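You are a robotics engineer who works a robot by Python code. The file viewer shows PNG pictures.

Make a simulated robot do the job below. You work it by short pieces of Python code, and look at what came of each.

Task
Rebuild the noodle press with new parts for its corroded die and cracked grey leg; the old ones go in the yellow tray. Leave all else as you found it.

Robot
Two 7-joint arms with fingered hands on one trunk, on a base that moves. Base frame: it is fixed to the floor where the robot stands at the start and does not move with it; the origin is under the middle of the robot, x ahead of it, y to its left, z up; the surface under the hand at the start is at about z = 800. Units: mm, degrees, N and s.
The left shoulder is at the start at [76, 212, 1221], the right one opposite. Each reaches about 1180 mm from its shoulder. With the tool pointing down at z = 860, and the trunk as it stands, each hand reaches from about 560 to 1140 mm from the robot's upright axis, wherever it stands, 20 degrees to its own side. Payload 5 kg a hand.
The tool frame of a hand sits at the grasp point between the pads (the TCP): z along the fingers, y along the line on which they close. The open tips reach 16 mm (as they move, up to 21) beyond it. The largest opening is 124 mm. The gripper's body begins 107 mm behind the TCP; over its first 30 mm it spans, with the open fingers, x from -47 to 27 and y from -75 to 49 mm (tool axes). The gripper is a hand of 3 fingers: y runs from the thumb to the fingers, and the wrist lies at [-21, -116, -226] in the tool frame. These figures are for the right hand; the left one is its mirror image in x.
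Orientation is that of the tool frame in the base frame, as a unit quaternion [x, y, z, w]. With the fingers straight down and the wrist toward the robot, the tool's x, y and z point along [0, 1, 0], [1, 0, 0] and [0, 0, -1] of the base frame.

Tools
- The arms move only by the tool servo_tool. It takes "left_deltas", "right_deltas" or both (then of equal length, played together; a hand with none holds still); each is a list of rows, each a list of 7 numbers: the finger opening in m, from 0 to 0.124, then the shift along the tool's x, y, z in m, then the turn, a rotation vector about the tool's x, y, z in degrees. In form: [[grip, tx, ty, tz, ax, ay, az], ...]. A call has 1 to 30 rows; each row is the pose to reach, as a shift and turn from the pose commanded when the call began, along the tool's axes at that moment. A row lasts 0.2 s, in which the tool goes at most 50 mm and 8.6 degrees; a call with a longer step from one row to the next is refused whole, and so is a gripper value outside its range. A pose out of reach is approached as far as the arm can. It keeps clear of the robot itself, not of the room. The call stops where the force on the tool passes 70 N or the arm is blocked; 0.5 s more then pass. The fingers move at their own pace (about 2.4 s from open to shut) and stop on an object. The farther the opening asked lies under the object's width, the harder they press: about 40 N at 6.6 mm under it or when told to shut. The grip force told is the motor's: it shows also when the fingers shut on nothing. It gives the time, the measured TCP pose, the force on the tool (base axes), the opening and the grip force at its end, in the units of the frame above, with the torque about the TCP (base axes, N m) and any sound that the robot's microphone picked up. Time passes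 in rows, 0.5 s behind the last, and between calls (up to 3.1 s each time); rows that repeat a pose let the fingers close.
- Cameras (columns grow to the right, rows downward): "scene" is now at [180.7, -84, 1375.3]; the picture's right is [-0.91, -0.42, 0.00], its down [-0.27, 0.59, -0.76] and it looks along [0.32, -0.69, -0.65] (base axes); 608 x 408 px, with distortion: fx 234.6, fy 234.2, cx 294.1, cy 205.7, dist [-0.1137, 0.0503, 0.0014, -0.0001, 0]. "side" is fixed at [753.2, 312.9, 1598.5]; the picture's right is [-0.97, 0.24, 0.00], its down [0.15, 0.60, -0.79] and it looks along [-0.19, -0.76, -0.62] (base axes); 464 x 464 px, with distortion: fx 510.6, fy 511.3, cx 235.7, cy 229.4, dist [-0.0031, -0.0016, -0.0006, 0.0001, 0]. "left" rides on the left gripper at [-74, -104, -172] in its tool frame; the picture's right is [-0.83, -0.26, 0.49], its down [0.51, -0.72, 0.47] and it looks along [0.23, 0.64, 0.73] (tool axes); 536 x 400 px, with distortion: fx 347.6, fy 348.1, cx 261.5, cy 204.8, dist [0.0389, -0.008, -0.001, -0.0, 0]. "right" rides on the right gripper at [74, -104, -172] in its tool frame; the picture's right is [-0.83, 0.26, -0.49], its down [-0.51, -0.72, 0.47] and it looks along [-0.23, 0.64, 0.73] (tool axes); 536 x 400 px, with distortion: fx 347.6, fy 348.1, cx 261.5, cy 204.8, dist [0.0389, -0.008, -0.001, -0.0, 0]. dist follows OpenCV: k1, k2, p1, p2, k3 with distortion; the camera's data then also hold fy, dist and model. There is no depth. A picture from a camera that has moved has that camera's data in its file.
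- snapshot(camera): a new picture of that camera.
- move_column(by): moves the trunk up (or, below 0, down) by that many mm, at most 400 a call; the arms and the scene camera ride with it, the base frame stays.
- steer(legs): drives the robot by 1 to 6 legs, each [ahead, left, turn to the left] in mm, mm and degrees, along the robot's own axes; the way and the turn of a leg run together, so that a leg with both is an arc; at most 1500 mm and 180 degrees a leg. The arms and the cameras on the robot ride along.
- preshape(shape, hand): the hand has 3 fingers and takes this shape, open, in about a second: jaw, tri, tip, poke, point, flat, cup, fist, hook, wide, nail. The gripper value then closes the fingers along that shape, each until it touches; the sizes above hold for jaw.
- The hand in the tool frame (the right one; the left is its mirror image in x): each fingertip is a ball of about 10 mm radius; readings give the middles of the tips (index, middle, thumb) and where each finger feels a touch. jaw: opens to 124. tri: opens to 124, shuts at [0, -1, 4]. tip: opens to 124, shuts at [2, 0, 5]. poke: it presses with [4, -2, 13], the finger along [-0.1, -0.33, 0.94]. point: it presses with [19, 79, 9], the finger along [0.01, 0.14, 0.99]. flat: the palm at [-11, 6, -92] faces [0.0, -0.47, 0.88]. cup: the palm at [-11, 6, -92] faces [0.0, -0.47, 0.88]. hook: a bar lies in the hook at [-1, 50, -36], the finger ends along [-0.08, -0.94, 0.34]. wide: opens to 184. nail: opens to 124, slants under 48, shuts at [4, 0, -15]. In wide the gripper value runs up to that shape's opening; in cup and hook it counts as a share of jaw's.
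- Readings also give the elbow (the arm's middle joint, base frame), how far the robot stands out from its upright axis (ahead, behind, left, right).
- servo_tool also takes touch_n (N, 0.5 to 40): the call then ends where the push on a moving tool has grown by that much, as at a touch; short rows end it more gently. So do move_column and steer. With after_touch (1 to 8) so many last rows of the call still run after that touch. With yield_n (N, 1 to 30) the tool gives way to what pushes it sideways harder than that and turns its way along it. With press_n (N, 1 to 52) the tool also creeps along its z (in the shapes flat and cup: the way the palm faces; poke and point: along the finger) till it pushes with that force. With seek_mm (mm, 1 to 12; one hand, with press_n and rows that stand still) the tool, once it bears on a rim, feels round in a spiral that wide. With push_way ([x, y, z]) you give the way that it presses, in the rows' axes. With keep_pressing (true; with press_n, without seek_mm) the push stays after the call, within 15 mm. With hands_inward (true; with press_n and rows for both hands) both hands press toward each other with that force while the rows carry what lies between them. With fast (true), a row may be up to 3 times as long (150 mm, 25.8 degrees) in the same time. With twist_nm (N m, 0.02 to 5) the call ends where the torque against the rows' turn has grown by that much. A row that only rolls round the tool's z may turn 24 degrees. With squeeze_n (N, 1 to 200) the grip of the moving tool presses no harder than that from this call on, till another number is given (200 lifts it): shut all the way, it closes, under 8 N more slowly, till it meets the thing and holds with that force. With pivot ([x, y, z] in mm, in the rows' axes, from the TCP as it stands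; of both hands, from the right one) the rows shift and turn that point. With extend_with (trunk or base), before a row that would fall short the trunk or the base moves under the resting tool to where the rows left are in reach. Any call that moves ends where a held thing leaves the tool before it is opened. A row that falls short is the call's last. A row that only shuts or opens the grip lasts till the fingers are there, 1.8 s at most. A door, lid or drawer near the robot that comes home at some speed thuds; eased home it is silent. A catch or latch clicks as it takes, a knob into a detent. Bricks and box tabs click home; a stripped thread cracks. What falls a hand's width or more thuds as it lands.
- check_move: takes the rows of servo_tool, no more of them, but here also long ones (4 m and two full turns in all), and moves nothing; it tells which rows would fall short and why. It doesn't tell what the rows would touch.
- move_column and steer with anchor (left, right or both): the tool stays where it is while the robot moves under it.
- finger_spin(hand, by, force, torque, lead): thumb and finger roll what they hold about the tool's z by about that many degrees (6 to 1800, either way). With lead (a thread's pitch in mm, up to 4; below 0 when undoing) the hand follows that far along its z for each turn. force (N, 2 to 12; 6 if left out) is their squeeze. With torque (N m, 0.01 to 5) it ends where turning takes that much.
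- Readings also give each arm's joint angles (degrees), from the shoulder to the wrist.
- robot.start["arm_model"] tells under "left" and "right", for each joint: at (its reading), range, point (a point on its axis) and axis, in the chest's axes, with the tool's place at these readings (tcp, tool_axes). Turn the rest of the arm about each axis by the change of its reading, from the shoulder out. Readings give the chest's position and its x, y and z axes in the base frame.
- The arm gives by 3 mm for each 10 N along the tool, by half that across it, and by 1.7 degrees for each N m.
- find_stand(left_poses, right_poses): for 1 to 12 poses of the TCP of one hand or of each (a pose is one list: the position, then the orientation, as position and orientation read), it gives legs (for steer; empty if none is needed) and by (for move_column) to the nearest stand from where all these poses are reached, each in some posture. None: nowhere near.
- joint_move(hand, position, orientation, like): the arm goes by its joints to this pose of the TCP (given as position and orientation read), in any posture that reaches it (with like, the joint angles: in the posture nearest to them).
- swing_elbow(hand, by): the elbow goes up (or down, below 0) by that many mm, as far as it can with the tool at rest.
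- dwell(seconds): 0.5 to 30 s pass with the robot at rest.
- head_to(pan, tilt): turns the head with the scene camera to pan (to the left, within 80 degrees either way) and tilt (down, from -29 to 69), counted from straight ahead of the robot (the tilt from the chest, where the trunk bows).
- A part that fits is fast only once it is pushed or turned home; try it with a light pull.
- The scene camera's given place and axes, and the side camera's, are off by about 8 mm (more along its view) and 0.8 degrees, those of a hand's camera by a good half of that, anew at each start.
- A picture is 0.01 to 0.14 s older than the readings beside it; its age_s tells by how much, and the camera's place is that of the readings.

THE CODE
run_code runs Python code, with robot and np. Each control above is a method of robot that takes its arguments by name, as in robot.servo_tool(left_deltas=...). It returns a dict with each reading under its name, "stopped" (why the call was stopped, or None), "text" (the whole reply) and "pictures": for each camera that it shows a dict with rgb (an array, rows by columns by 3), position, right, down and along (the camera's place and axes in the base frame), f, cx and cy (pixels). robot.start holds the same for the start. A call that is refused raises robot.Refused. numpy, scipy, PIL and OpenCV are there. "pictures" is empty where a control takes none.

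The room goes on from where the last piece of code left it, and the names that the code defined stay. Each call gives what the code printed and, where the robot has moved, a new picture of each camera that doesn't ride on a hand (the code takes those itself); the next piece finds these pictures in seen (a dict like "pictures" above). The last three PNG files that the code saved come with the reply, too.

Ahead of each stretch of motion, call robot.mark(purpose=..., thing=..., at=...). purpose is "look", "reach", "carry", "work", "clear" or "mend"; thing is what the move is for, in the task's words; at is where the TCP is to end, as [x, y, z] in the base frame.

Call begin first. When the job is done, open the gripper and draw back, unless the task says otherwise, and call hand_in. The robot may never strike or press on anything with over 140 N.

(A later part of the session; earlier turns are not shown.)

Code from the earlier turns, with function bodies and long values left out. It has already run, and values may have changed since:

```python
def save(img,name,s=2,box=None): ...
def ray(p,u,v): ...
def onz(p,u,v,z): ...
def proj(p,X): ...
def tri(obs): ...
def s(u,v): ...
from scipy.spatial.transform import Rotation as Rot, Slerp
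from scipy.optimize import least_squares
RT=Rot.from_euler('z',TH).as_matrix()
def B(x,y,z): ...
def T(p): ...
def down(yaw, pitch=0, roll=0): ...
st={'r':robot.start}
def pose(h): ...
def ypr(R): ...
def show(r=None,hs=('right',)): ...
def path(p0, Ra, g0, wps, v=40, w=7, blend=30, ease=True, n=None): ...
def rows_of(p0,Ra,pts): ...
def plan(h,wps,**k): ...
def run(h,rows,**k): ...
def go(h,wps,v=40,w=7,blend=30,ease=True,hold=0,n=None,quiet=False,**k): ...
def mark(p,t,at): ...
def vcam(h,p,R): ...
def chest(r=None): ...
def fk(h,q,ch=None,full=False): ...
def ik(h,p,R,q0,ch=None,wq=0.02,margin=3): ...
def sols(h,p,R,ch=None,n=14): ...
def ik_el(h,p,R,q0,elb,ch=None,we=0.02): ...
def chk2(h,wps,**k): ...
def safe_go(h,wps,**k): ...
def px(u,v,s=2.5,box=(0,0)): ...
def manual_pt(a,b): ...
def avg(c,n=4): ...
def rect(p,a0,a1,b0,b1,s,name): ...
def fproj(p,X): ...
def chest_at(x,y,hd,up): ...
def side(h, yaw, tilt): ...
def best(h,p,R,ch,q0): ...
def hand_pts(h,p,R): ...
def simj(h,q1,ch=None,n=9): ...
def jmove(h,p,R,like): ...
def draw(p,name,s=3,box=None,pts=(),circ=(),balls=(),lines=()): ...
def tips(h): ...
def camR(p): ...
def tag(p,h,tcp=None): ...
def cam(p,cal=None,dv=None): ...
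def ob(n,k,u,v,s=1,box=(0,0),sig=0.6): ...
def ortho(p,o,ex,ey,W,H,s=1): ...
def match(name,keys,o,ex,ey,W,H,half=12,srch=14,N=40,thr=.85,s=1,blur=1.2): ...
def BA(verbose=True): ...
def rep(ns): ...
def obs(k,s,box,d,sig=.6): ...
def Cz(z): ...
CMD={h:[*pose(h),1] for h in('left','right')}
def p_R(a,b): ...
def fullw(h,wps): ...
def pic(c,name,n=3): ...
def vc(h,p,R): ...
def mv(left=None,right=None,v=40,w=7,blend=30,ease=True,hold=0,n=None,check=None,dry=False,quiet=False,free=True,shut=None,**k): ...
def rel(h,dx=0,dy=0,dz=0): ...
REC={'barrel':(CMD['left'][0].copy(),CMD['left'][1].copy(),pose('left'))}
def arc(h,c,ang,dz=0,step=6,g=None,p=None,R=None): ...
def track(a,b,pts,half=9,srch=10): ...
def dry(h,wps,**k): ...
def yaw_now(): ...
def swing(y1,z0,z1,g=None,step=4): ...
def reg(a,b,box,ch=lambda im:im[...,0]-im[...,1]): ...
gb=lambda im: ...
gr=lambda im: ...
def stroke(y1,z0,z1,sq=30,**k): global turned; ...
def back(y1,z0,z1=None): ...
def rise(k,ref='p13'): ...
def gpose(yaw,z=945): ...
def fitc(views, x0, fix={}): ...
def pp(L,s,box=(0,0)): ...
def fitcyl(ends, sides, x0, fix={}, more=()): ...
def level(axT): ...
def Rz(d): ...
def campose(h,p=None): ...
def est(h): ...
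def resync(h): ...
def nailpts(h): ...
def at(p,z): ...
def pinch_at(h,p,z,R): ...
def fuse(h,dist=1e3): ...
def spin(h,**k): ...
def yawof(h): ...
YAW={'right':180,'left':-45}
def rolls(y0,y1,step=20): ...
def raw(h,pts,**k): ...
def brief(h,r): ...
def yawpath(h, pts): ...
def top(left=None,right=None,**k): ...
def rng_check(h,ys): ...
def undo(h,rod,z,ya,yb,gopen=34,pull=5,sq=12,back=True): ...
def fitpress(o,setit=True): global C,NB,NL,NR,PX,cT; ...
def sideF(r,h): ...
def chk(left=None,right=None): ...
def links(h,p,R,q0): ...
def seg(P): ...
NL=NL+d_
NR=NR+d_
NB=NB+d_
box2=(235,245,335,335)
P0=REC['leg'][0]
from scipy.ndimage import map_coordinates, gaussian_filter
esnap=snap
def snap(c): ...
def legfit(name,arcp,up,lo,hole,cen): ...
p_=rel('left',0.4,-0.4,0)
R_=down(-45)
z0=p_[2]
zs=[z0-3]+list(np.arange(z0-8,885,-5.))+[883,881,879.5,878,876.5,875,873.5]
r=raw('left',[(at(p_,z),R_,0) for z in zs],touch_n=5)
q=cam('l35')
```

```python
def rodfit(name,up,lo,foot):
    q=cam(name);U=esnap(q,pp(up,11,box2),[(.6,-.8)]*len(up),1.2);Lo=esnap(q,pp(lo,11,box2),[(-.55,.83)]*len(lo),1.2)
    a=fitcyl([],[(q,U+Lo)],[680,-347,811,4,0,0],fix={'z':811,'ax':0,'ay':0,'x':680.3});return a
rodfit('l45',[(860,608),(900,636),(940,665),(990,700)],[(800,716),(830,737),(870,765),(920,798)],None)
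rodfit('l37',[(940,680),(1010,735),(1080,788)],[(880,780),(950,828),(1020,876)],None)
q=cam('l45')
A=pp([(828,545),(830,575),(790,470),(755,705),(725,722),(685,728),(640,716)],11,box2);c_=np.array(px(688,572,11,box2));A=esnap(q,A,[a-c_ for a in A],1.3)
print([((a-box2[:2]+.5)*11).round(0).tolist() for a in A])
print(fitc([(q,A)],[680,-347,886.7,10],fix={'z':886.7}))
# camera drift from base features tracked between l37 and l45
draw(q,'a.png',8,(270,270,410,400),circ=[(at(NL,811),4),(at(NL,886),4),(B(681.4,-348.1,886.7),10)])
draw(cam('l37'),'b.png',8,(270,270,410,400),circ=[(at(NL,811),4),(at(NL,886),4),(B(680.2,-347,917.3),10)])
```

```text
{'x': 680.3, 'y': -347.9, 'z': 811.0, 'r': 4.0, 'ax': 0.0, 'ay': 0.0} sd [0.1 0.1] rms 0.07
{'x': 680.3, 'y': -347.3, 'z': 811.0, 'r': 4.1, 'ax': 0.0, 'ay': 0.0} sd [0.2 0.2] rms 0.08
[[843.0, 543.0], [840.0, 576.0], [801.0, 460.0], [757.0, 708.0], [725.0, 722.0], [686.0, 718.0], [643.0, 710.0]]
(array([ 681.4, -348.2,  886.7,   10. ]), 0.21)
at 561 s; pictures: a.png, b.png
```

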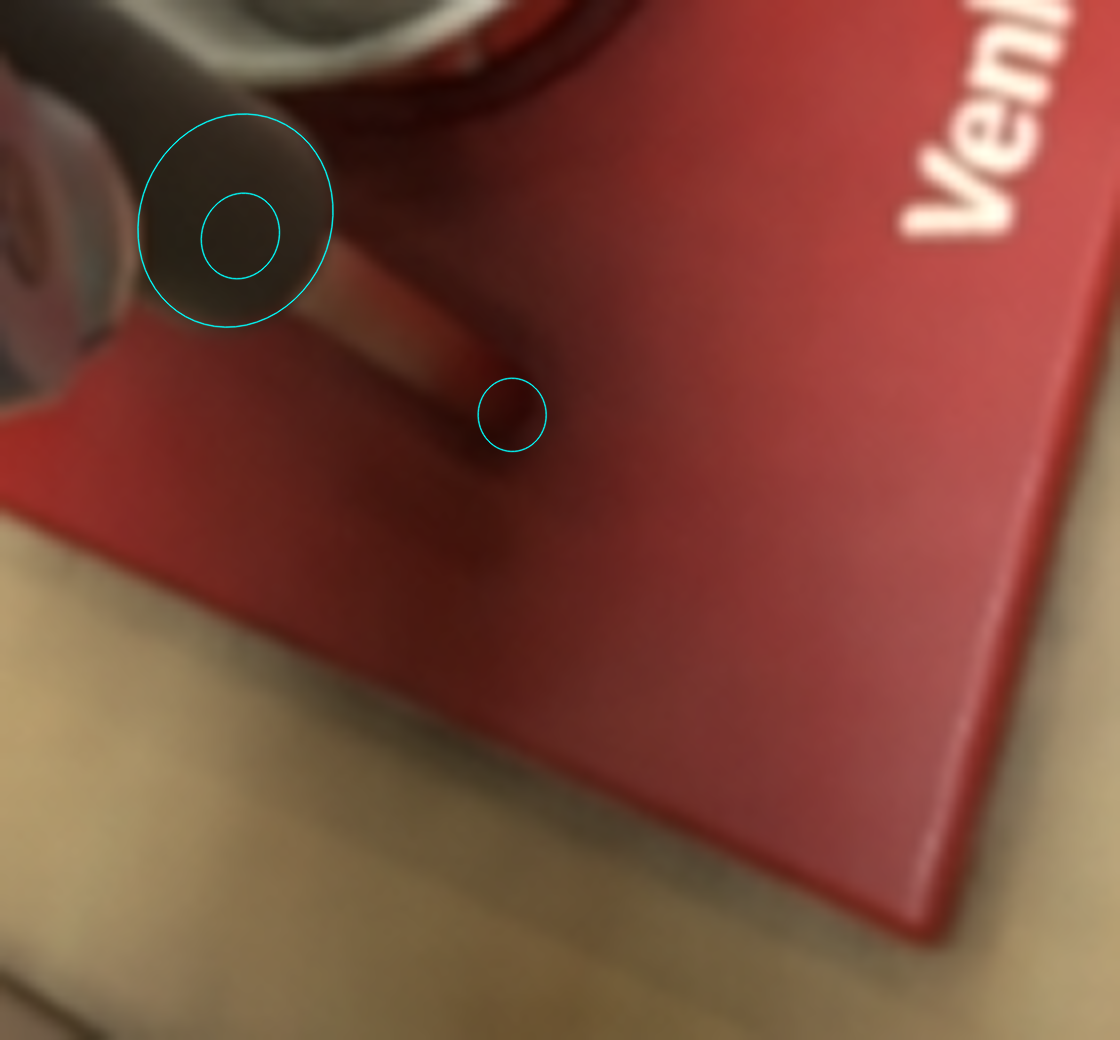

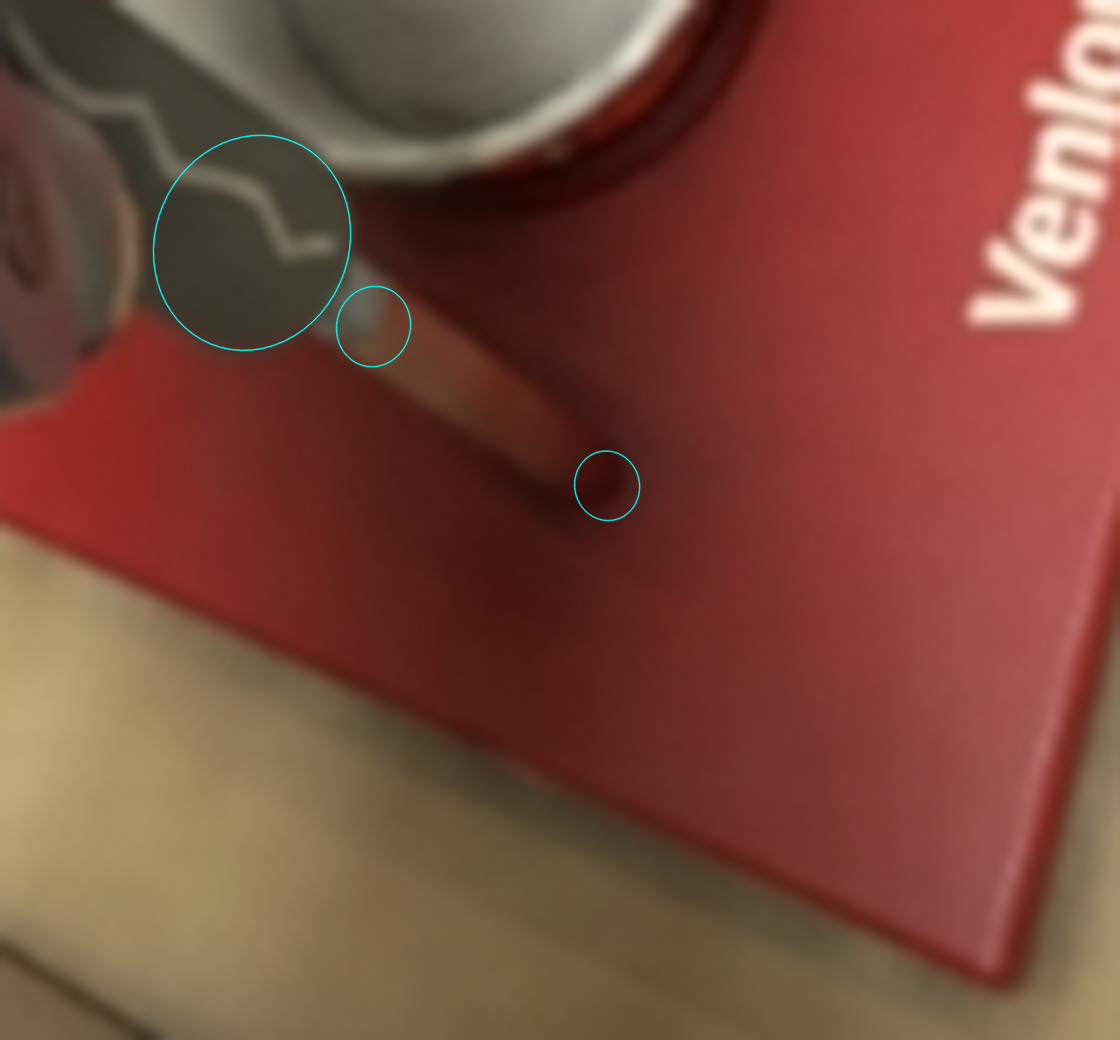

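```python
mark('work','new leg',at(P0,877))
r=robot.servo_tool(left_deltas=[[0,0,0,0,0,0,0]]*3,press_n=5,seek_mm=2.5);st['r']=r;resync('left');show(r,('left',))
q=pic('left','l46');save(np.clip(q['rgb'].astype(float)*1.6,0,255).astype(np.uint8),'b.png',4,(180,180,420,400))
```

```text
left T [ 680.5 -345.9  875.2] ypr [-44.7  -0.6   0.1] F_T [-1.4 -2.4  1.7] tq [0.01, 0.04, -0.01] gap 9.4 gf 11.9 q [83.2, 26.8, -86.8, 92.7, 47.4, -53.0, 37.8] elbT [ 461.7  158.1 1163.9]
time_s: 572.9 | left_mean force: [-1.45, -1.73, 0.6] | left_touch: [[-7.1, 6.9, 4.9], [6.6, 8.2, 4.8], [-0.5, -9.4, 2.9]] | right_mean force: [-0.04, 0.04, -1.5] | right_touch: [[9.8, 26.2, 5.8], [-9.3, 34.1, 15.8], [0.8, -32.3, 5.3]] | left joints allow a turn about the tool's z of: [180.0, -150.0]
at 573 s; pictures: scene, side, b.png
```

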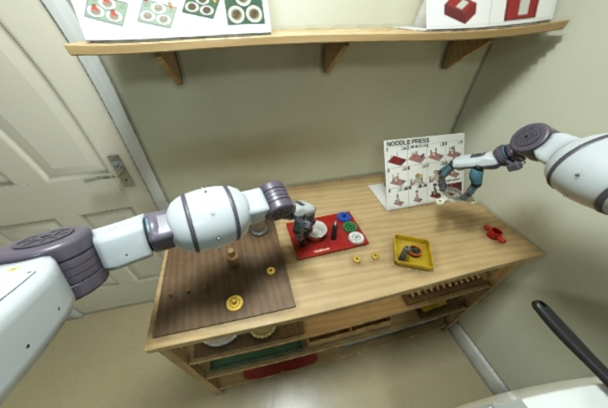

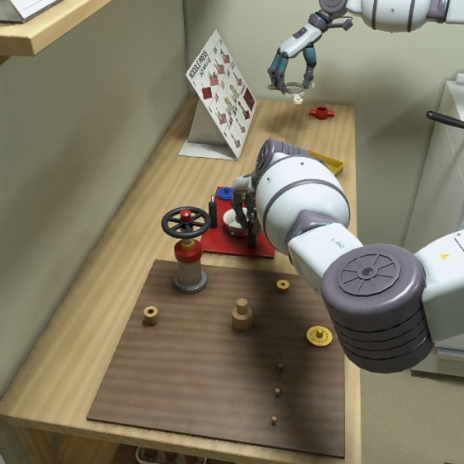

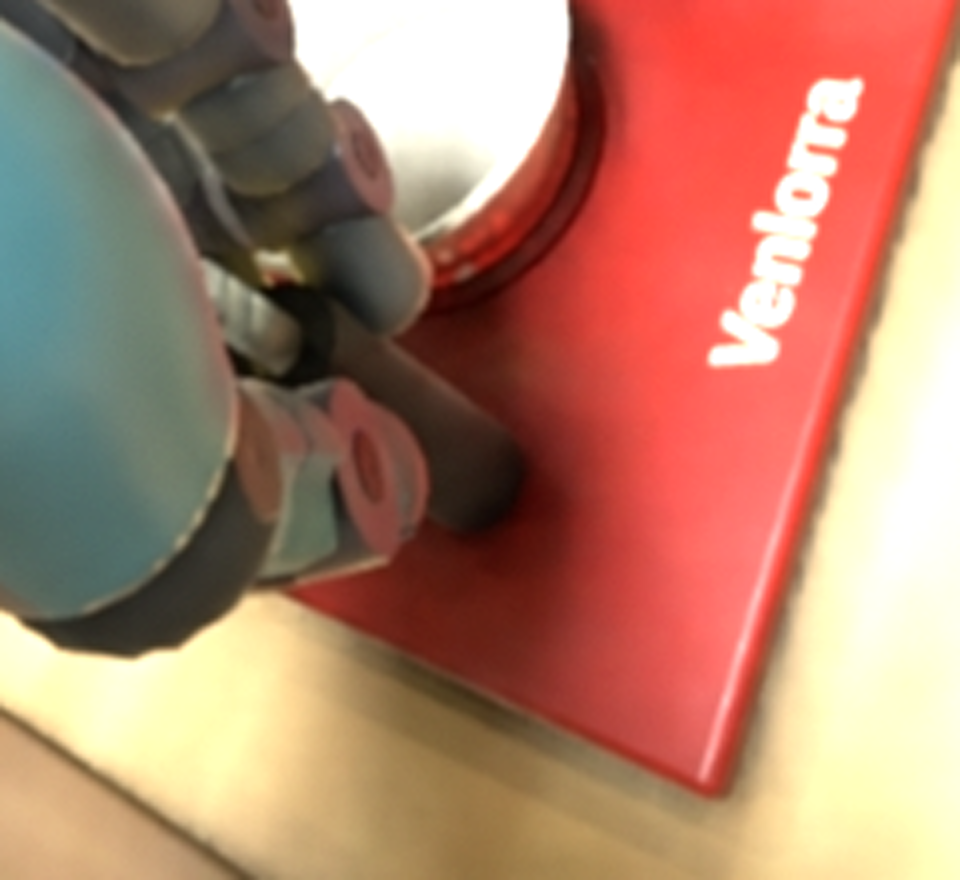

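```python
print([l for l in st['r']['text'].split('\n') if 'seek' in l or 'touch' in l or 'sank' in l or 'felt' in l])
pL=CMD['left'][0].copy();RL=CMD['left'][1];YAW['left']=ypr(RL)[0]
mark('clear','new leg',at(pL,935))
r=raw('left',[(pL,RL,0),(pL,RL,36)])
resync('left')
PH=REC['holder'][0]
mark('carry','die holder',at(PH,934))
r=top(left=[(at(pL,935),-45,38),(B(630,-262,940),-38,38),(B(606,-228,925),-35,38)],right=[(B(680,-620,1000),35,0),(at(PH,975),40.5,0),(at(PH,945),40.5,0),(at(PH,934),40.5,0)],v=36,hold=2)
q=pic('right','p61');draw(q,'a.png',2.5,pts=[NL,NR,NB])
q=pic('left','l47');draw(q,'b.png',4,(200,0,420,200),pts=[NL,NR,NB],circ=[(at(NL,885),10)])
print(T(est('right')[0]),T(CMD['right'][0]),T(REC['holder'][2][0]))
```

```text
['left_touch: [[-7.1, 6.9, 4.9], [6.6, 8.2, 4.8], [-0.5, -9.4, 2.9]]', 'right_touch: [[9.8, 26.2, 5.8], [-9.3, 34.1, 15.8], [0.8, -32.3, 5.3]]']
left T [ 604.  -227.2  924.2] ypr [-35.   -0.   -0.1] F_T [-0.6 -0.4 -0.5] tq [0.03, 0.01, 0.01] gap 36.9 gf 0.1 q [81.3, 43.1, -84.1, 115.6, 40.3, -62.5, 52.4] elbT [ 412.4  283.5 1180.1]
right T [ 717.2 -407.2  934.8] ypr [40.6  0.3 -0.5] F_T [-0.3  1.3 -1.6] tq [-0.01, -0.01, -0.03] gap 52.2 gf 14.4 q [79.8, 43.7, -72.5, 91.1, 73.5, -51.6, -4.5] elbT [ 264.1 -733.8 1179.3]
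time_s: 578.6 | left_mean force: [-0.34, 0.09, -0.31] | right_mean force: [0.31, -0.28, -1.86] | right_touch: [[11.1, 25.6, 5.2], [-9.2, 35.1, 16.0], [1.0, -31.2, 5.3]] | left joints allow a turn about the tool's z of: [210.0, -120.0] | right joints allow a turn about the tool's z of: [170.0, -160.0]
[ 717.1 -406.7  935.3] [ 717.1 -406.7  934.2] [ 717.9 -406.2  906.4]
at 579 s; pictures: scene, side, a.png, b.png
```

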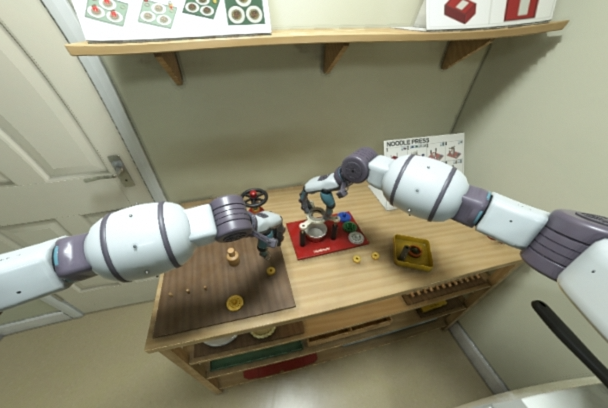

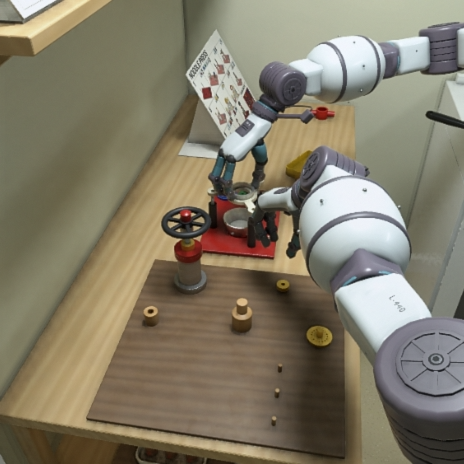

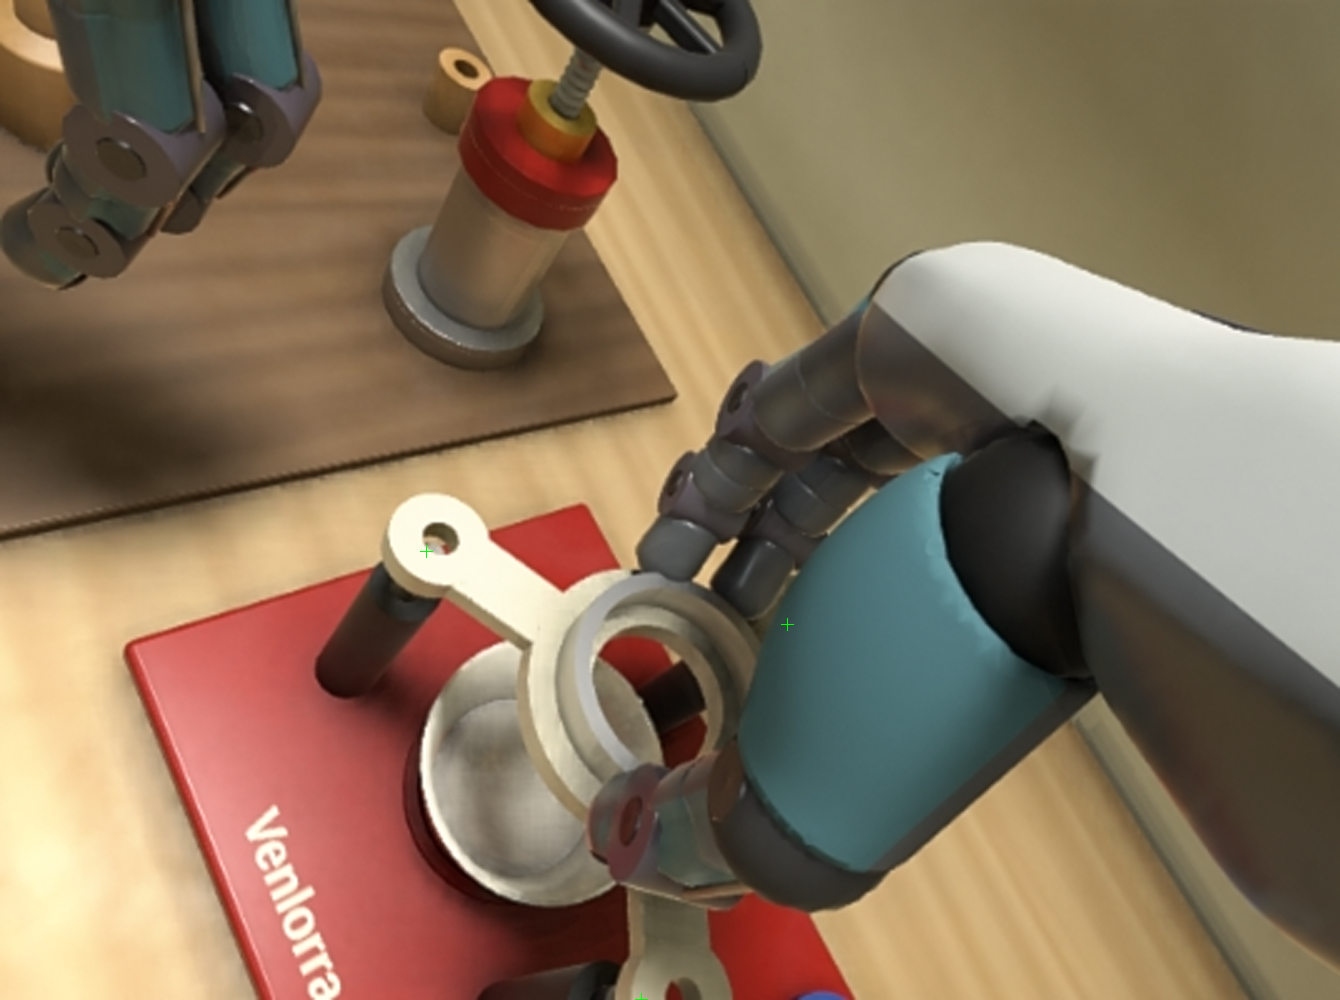

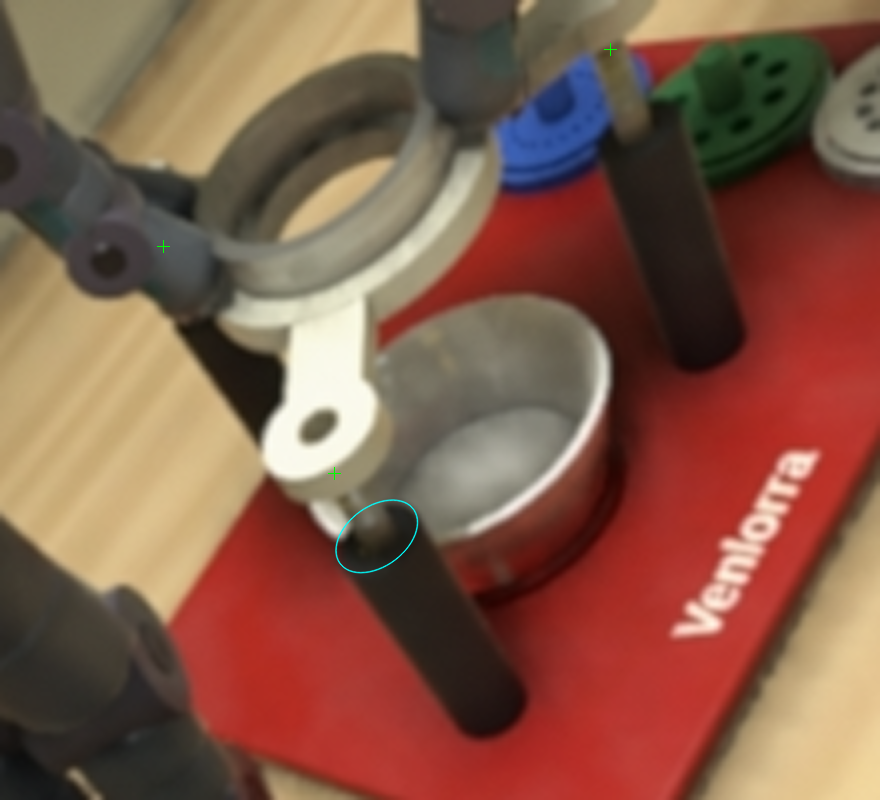

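```python
def efit(views,model,x0,free=None,it=(2.5,1.5,1.0,1.0),show_=None):
    # model(x)-> list per view of arrays of 3D polyline points; snaps to the strongest edge along the normals
    x=np.array(x0,float);free=list(range(len(x))) if free is None else free
    ims=[gaussian_filter(q['rgb'].astype(float),(0.5,0.5,0)) for q in views]
    for rng in it:
        obs=[]
        for vi,(q,Ls) in enumerate(zip(views,model(x))):
            for li,L in enumerate(Ls):
                uv=fproj(q,L);tg=np.gradient(uv,axis=0);tg/=np.linalg.norm(tg,axis=1)[:,None];n=np.stack([-tg[:,1],tg[:,0]],1);s=np.arange(-rng-.5,rng+.51,.1)
                P=uv[:,None]+s[None,:,None]*n[:,None]
                pr=np.stack([map_coordinates(ims[vi][...,c],[P[...,1],P[...,0]],order=3,mode='nearest') for c in range(3)],-1)
                g=np.linalg.norm(pr[:,10:]-pr[:,:-10],axis=2);j=g.argmax(1);ok=(j>0)&(j<g.shape[1]-1)&(g.max(1)>8)&(uv.min(1)>2)&(uv[:,0]<q['rgb'].shape[1]-2)&(uv[:,1]<q['rgb'].shape[0]-2)
                obs.append((vi,li,ok,uv+s[5:-5][j][:,None]*n,n))
        def f(d):
            y=x.copy();y[free]+=d;M=model(y)
            return np.concatenate([((fproj(views[vi],M[vi][li])-o)*n).sum(1)[ok] for vi,li,ok,o,n in obs]+[d*0.01])
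        s_=least_squares(f,np.zeros(len(free)),loss='soft_l1',f_scale=0.3,jac='3-point',diff_step=None);x[free]+=s_.x
    print('fit',x.round(2).tolist(),'n',len(s_.fun),'med',np.median(np.abs(s_.fun)).round(2));return x
def circ(c,r,a0=0,a1=360,n=24,Rm=None):
    a=np.radians(np.linspace(a0,a1,n));v=np.stack([r*np.cos(a),r*np.sin(a),0*a],1)@RT.T
    return c+(v if Rm is None else v@Rm.T)
def hmodel(x):
    Rm=Rot.from_rotvec(B(*np.radians(x[3:6]))).as_matrix();c=Cz(891.5)+B(*x[:3]);f=lambda p:c+Rm@(p-Cz(891.5))
    L=f(at(NL,891.5));Rr=f(at(NR,891.5));rim=f(Cz(902.8))
    v0=[circ(L,x[6],20,220,20,Rm),circ(L,x[7],*x[8:10],14,Rm),circ(rim,29.7,90,195,16,Rm),circ(rim,25.2,20,195,20,Rm),circ(c,37.5,140,200,10,Rm),circ(c,37.5,80,105,6,Rm),circ(Rr,x[6],100,190,8,Rm),circ(Rr,x[6],-20,30,6,Rm)]
    v1=[circ(L,x[6],-20,260,20,Rm),circ(L,x[7],*x[8:10],14,Rm),circ(rim,29.7,-100,10,16,Rm),circ(rim,29.7,80,200,16,Rm),circ(c,37.5,140,200,10,Rm),circ(c,37.5,80,105,6,Rm)]
    return [v0,v1]
xa=efit([cam('p57'),cam('l33')],hmodel,[0,0,0,0,0,0,14,4.6,100,260],free=list(range(8)))
xb=efit([cam('p61'),cam('l47')],hmodel,[xa[0]-.7,xa[1]-.5,xa[2]+28.5,*xa[3:8],0,360],free=list(range(6)))
xc=efit([cam('p58'),cam('l34')],hmodel,[xa[0]-.5,xa[1]-1.9,xa[2]+27.5,*xa[3:8],0,360],free=list(range(6)))
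print((xb-xa)[:6])
draw(cam('p61'),'a.png',5,(130,180,330,400),lines=hmodel(xb)[0]);draw(cam('l47'),'b.png',6,(230,0,380,140),lines=hmodel(xb)[1]);draw(cam('l33'),'c.png',6,(250,10,400,170),lines=hmodel(xa)[1])
```

```text
fit [0.94, -0.4, 0.56, -0.32, -0.72, 0.43, 13.1, 4.9, 100.0, 260.0] n 167 med 0.26
fit [-0.16, -1.42, 29.46, -1.73, -0.91, 0.84, 13.1, 4.9, 0.0, 360.0] n 170 med 0.21
fit [0.48, -2.63, 28.8, -1.94, -0.28, 1.43, 13.1, 4.9, 0.0, 360.0] n 169 med 0.28
[-1.1 -1.  28.9 -1.4 -0.2  0.4]
at 579 s; pictures: a.png, b.png, c.png
```

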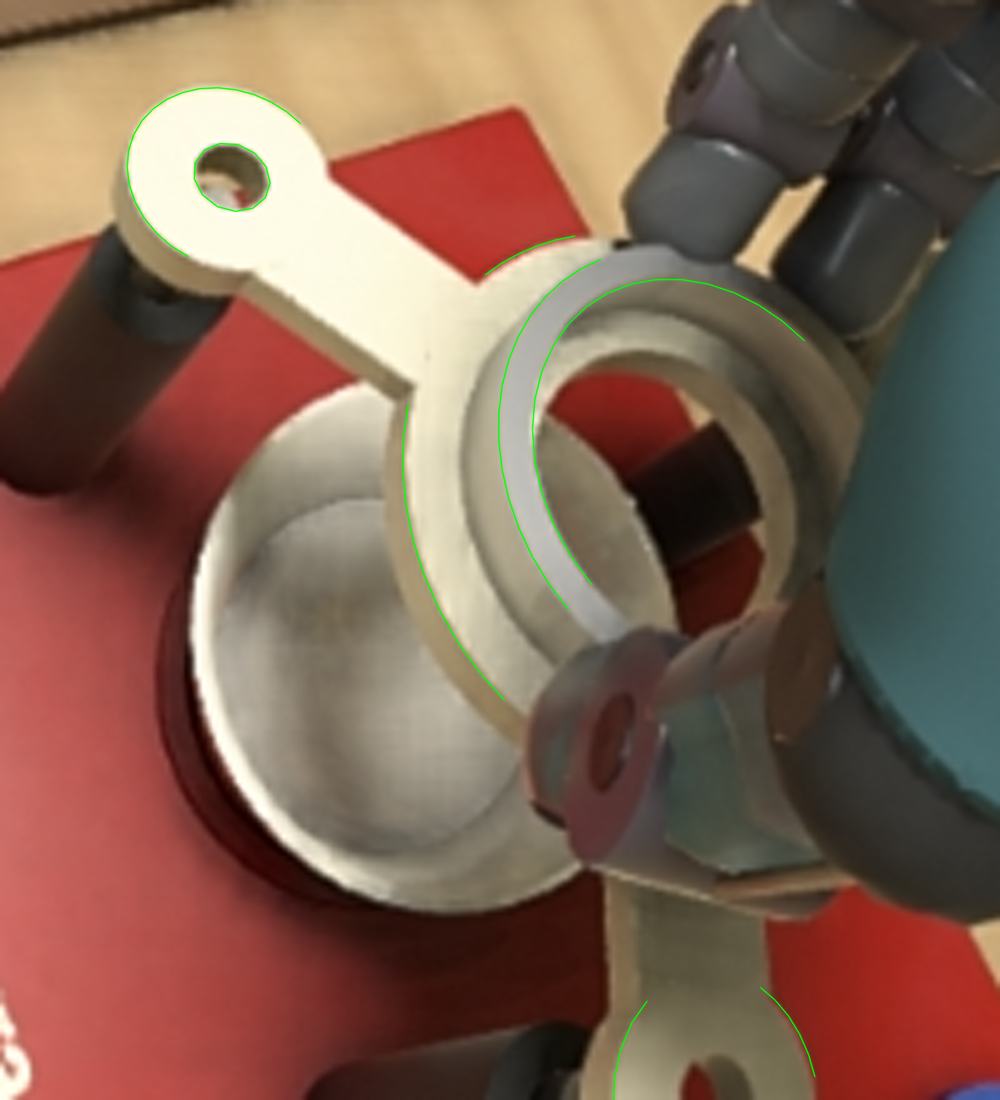

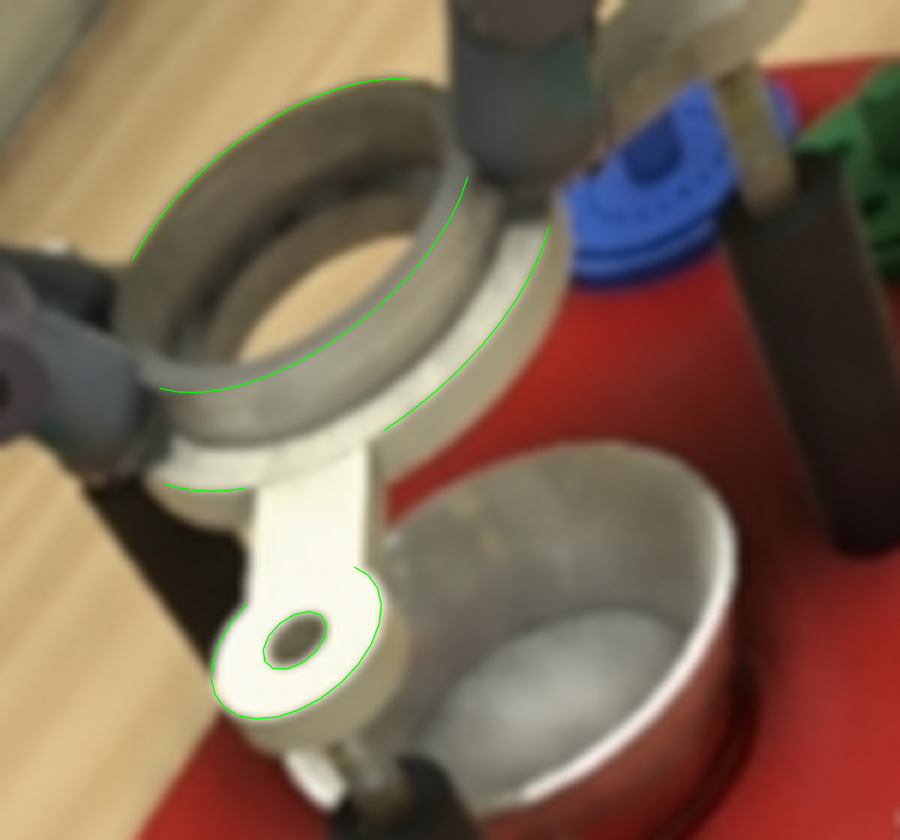

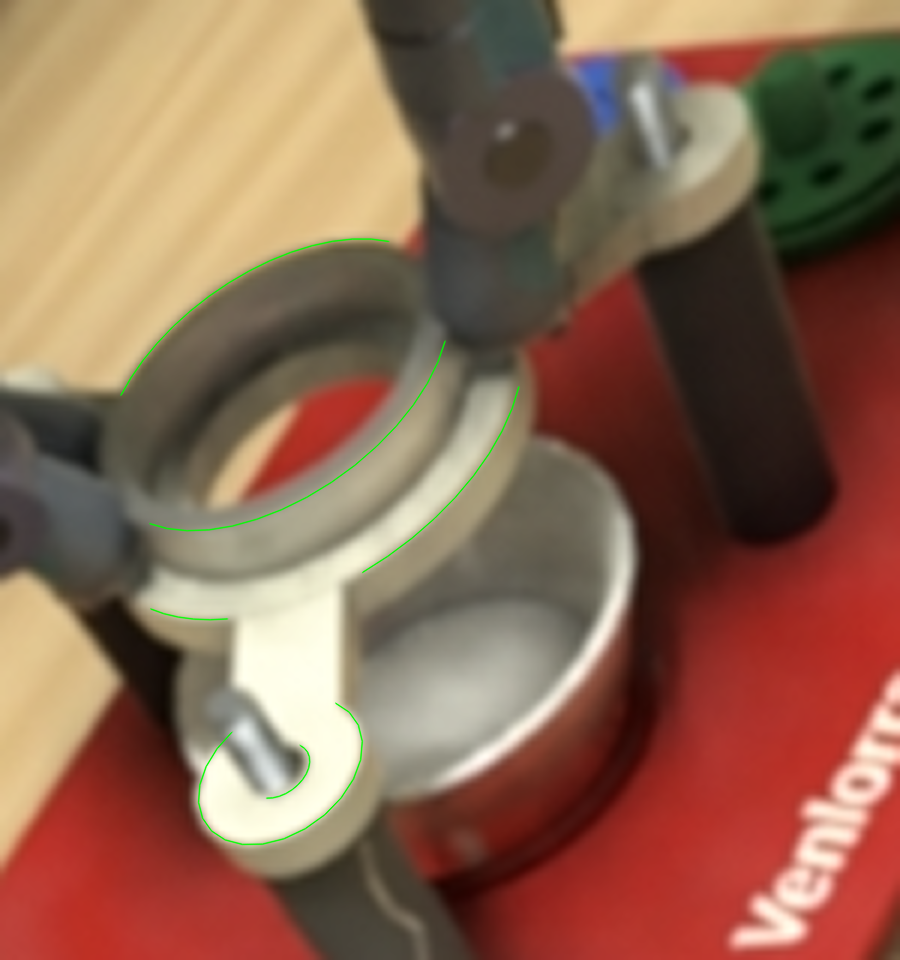

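```python
mark('carry','die holder',at(PH,905))
Rc=Rot.from_rotvec(B(*np.radians([1.3,0.3,-0.5]))).as_matrix()
R_=Rc@CMD['right'][1];p_=rel('right',0.8,0.8,0);z0=p_[2]
zs=[z0-1.5,z0-3,z0-4.5,z0-6,z0-7.3,z0-8.6,z0-10,z0-12,z0-15,z0-18,z0-21,z0-23,z0-24.5,z0-26,z0-27.5,z0-29,z0-30.3,z0-31.5]
r=raw('right',[(at(p_,z),R_,0) for z in zs],touch_n=3.5);show(r)
q=pic('right','p62');save(q['rgb'],'a.png',5,(130,180,330,400))
q=pic('left','l48');save(q['rgb'],'b.png',6,(230,0,390,160))
dz=pose('right')[0][2]-906.1
xd=efit([cam('p62'),cam('l48')],hmodel,[.5,-.2,xa[2]+dz,*xa[3:8],100,260],free=list(range(6)))
```

```text
STOPPED: stopped in row 14 (right hand): the force on the tool changed by as much as was asked; the commanded pose now lies on the row's line, as far along as the tool got
right T [ 717.7 -405.   913.9] ypr [40.  1.  1.] F_T [ 0.9 -0.9  0.8] tq [0.03, -0.08, -0.03] gap 52.4 gf 14.1 q [77.9, 43.2, -72.2, 89.4, 74.1, -49.7, -5.5] elbT [ 264.4 -733.5 1166.9]
time_s: 581.9 | right_touch: [[10.2, 25.7, 5.4], [-8.6, 33.4, 15.2], [0.1, -32.1, 5.4]] | right joints allow a turn about the tool's z of: [170.0, -160.0] | stopped in row 14 (right hand): the force on the tool changed by as much as was asked; the commanded pose now lies on the row's line, as far along as the tool got
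fit [0.34, -0.02, 8.17, -0.16, -0.73, 0.21, 13.1, 4.9, 100.0, 260.0] n 173 med 0.2
at 582 s; pictures: scene, side, a.png, b.png
```

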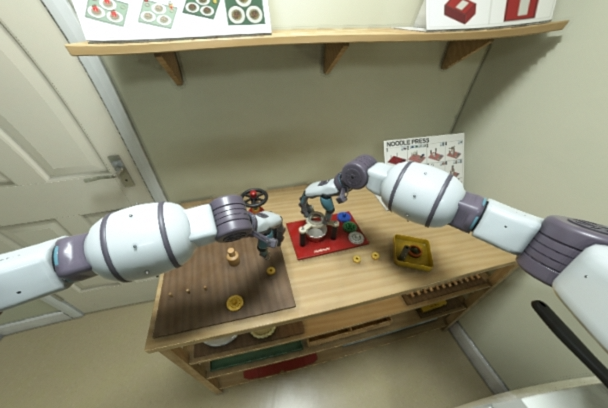

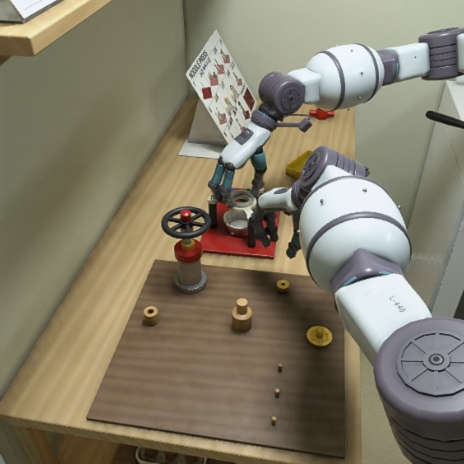

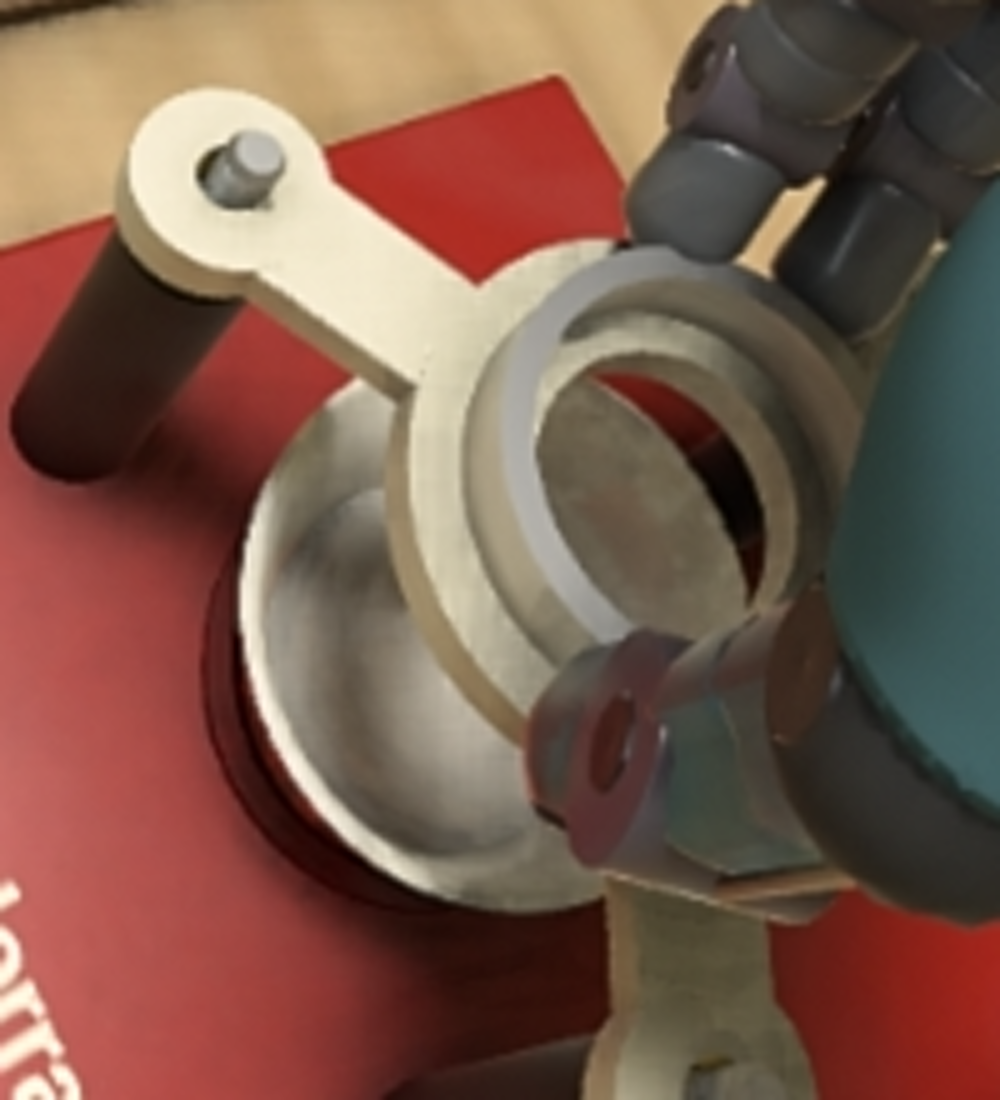

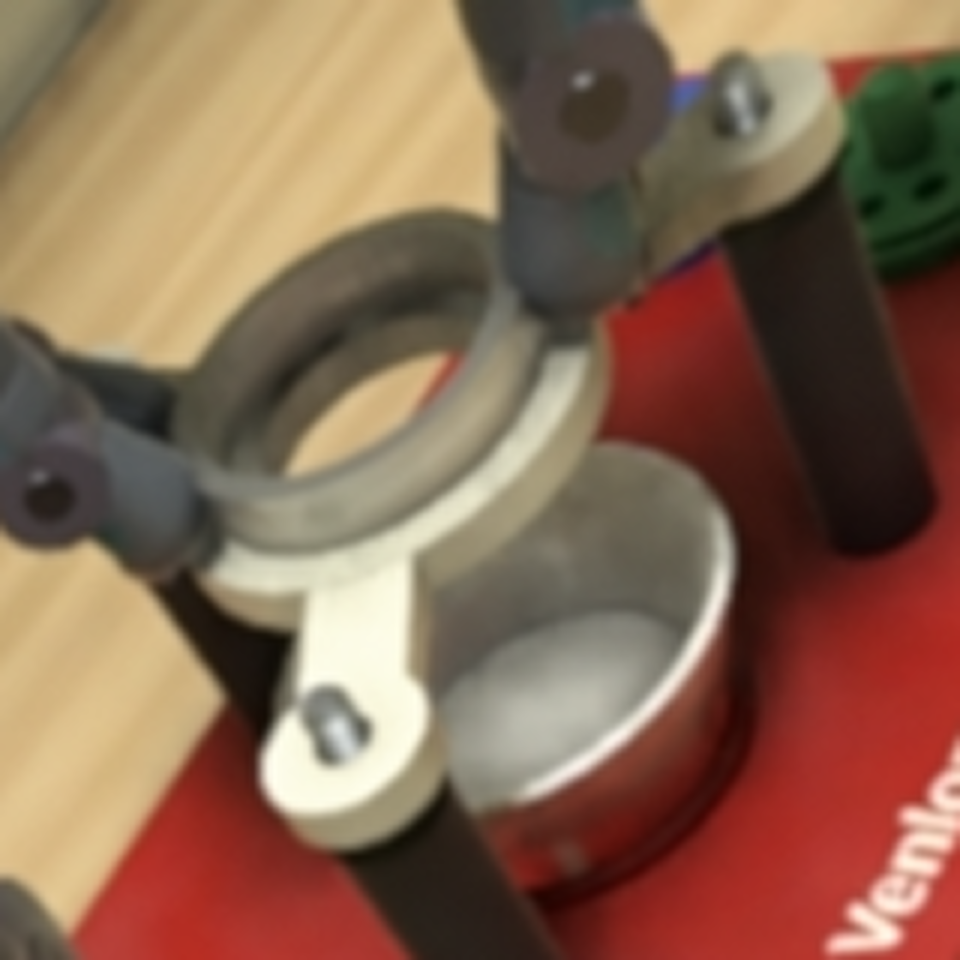

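```python
R_=CMD['right'][1];p_=rel('right',0.7,-0.6,0);z0=p_[2]
zs=[z0+.5,z0+.3,z0-1,z0-2.3,z0-3.6,z0-5,z0-6.3,z0-7.5,z0-8.7,z0-10,z0-11]
r=raw('right',[(at(p_,z),R_,0) for z in zs],touch_n=5);show(r)
q=pic('right','p63');save(q['rgb'],'a.png',5,(130,180,330,400))
q=pic('left','l49');save(q['rgb'],'b.png',6,(230,0,390,160))
dz=pose('right')[0][2]-906.1
xd=efit([cam('p63'),cam('l49')],hmodel,[.5,-.2,xa[2]+dz,*xa[3:8],100,260],free=list(range(6)))
```

```text
STOPPED: stopped in row 11 (right hand): the force on the tool changed by as much as was asked; the commanded pose now lies on the row's line, as far along as the tool got
right T [ 719.3 -405.8  905.5] ypr [40.  1.  1.] F_T [ 0.8 -0.2  0.2] tq [0.01, -0.04, -0.05] gap 52.3 gf 13.9 q [77.3, 43.0, -72.1, 88.9, 74.0, -49.3, -5.9] elbT [ 264.7 -729.5 1162.8]
time_s: 584.8 | right_touch: [[10.2, 25.9, 4.4], [-7.9, 34.1, 14.4], [0.3, -32.1, 5.1]] | right joints allow a turn about the tool's z of: [170.0, -160.0] | stopped in row 11 (right hand): the force on the tool changed by as much as was asked; the commanded pose now lies on the row's line, as far along as the tool got
fit [1.71, -0.76, -0.7, -0.26, -0.73, 0.39, 13.1, 4.9, 100.0, 260.0] n 171 med 0.3
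at 585 s; pictures: scene, side, a.png, b.png
```

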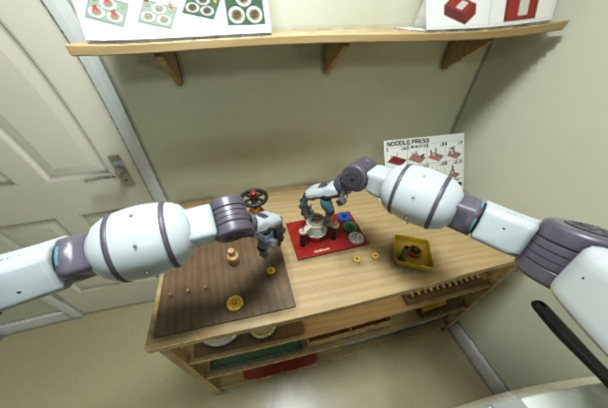

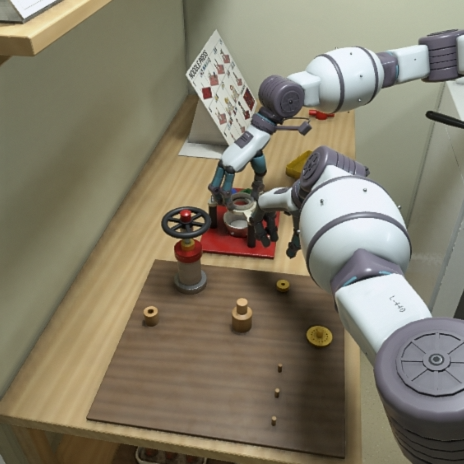

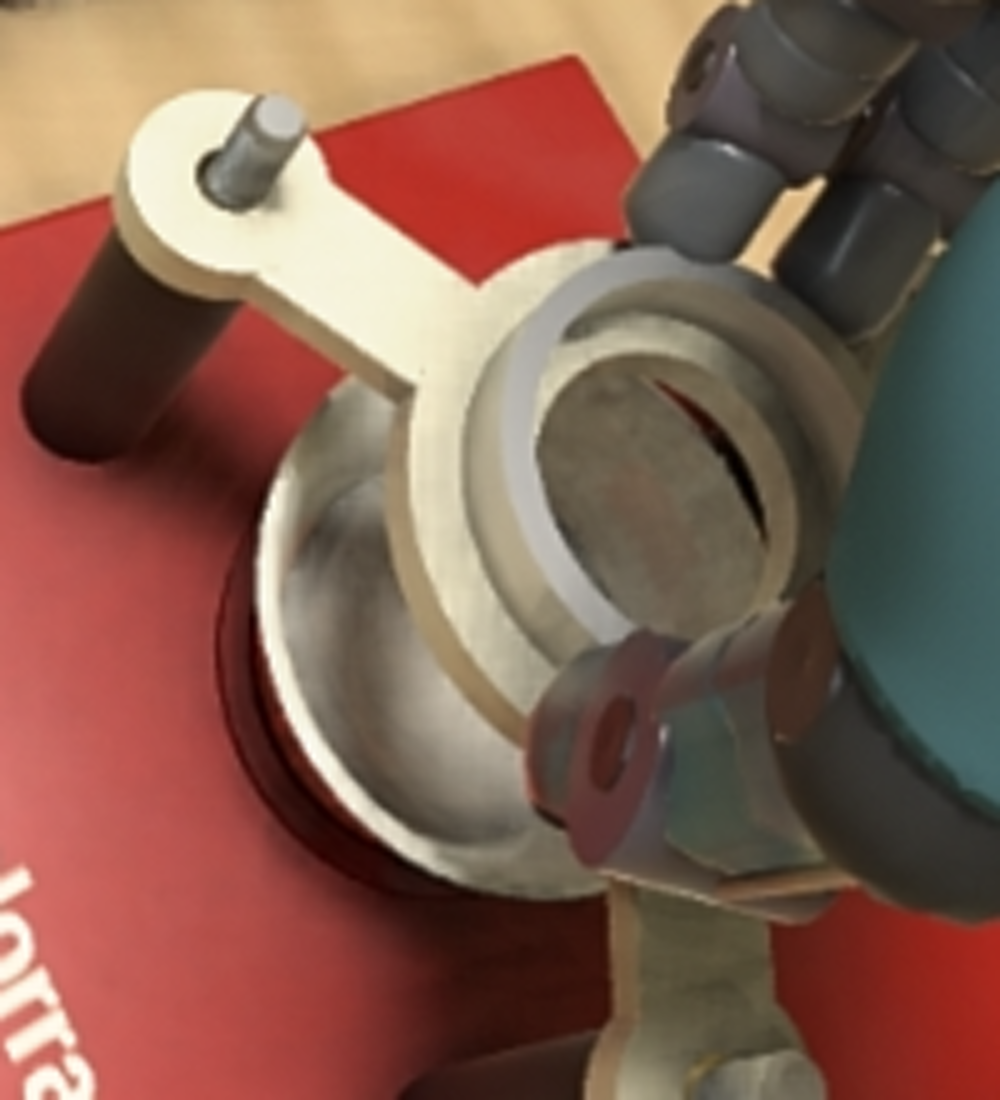

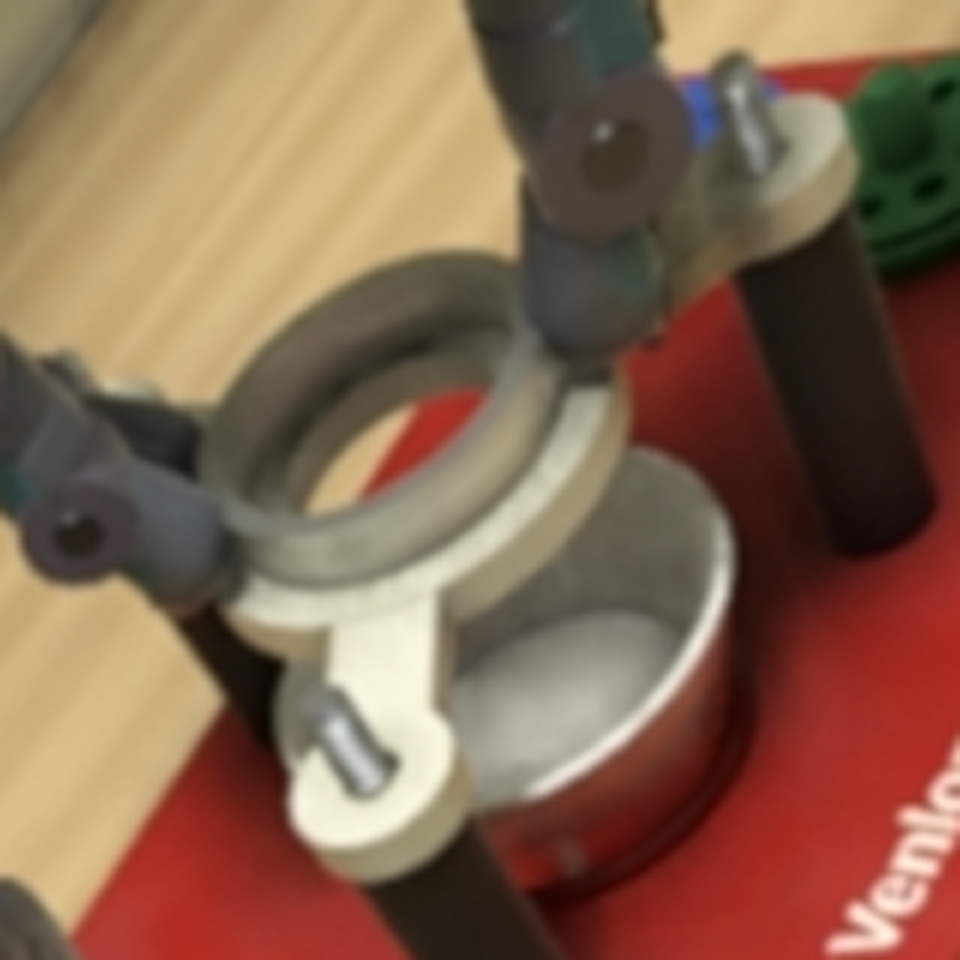

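```python
print(REC['nutR'],REC['nutB'],REC['nutL'])
X,e=tri([(cam('l32'),*px(823,860)),(cam('l40'),*px(1260,177))]);print(T(X),e)
q=cam('l49');save(q['rgb'],'a.png',2.5)
save(cam('l40')['rgb'],'b.png',14,(470,45,536,105))
save(cam('l35')['rgb'],'c.png',8,(470,60,536,190))
```

```text
(array([ 315.8, -706.8,  816.4]), array([[-0.5,  0.9, -0. ],
       [ 0.9,  0.5,  0. ],
       [ 0. ,  0. , -1. ]])) (array([ 281.3, -771.7,  816.2]), array([[-0.3,  1. ,  0. ],
       [ 1. ,  0.3, -0. ],
       [-0. ,  0. , -1. ]])) (array([ 453.9, -435.7,  825.2]), np.float64(-14.97189318199068))
[ 593.5 -215.5  822.1] [0.5, 0.5]
at 585 s; pictures: a.png, b.png, c.png
```

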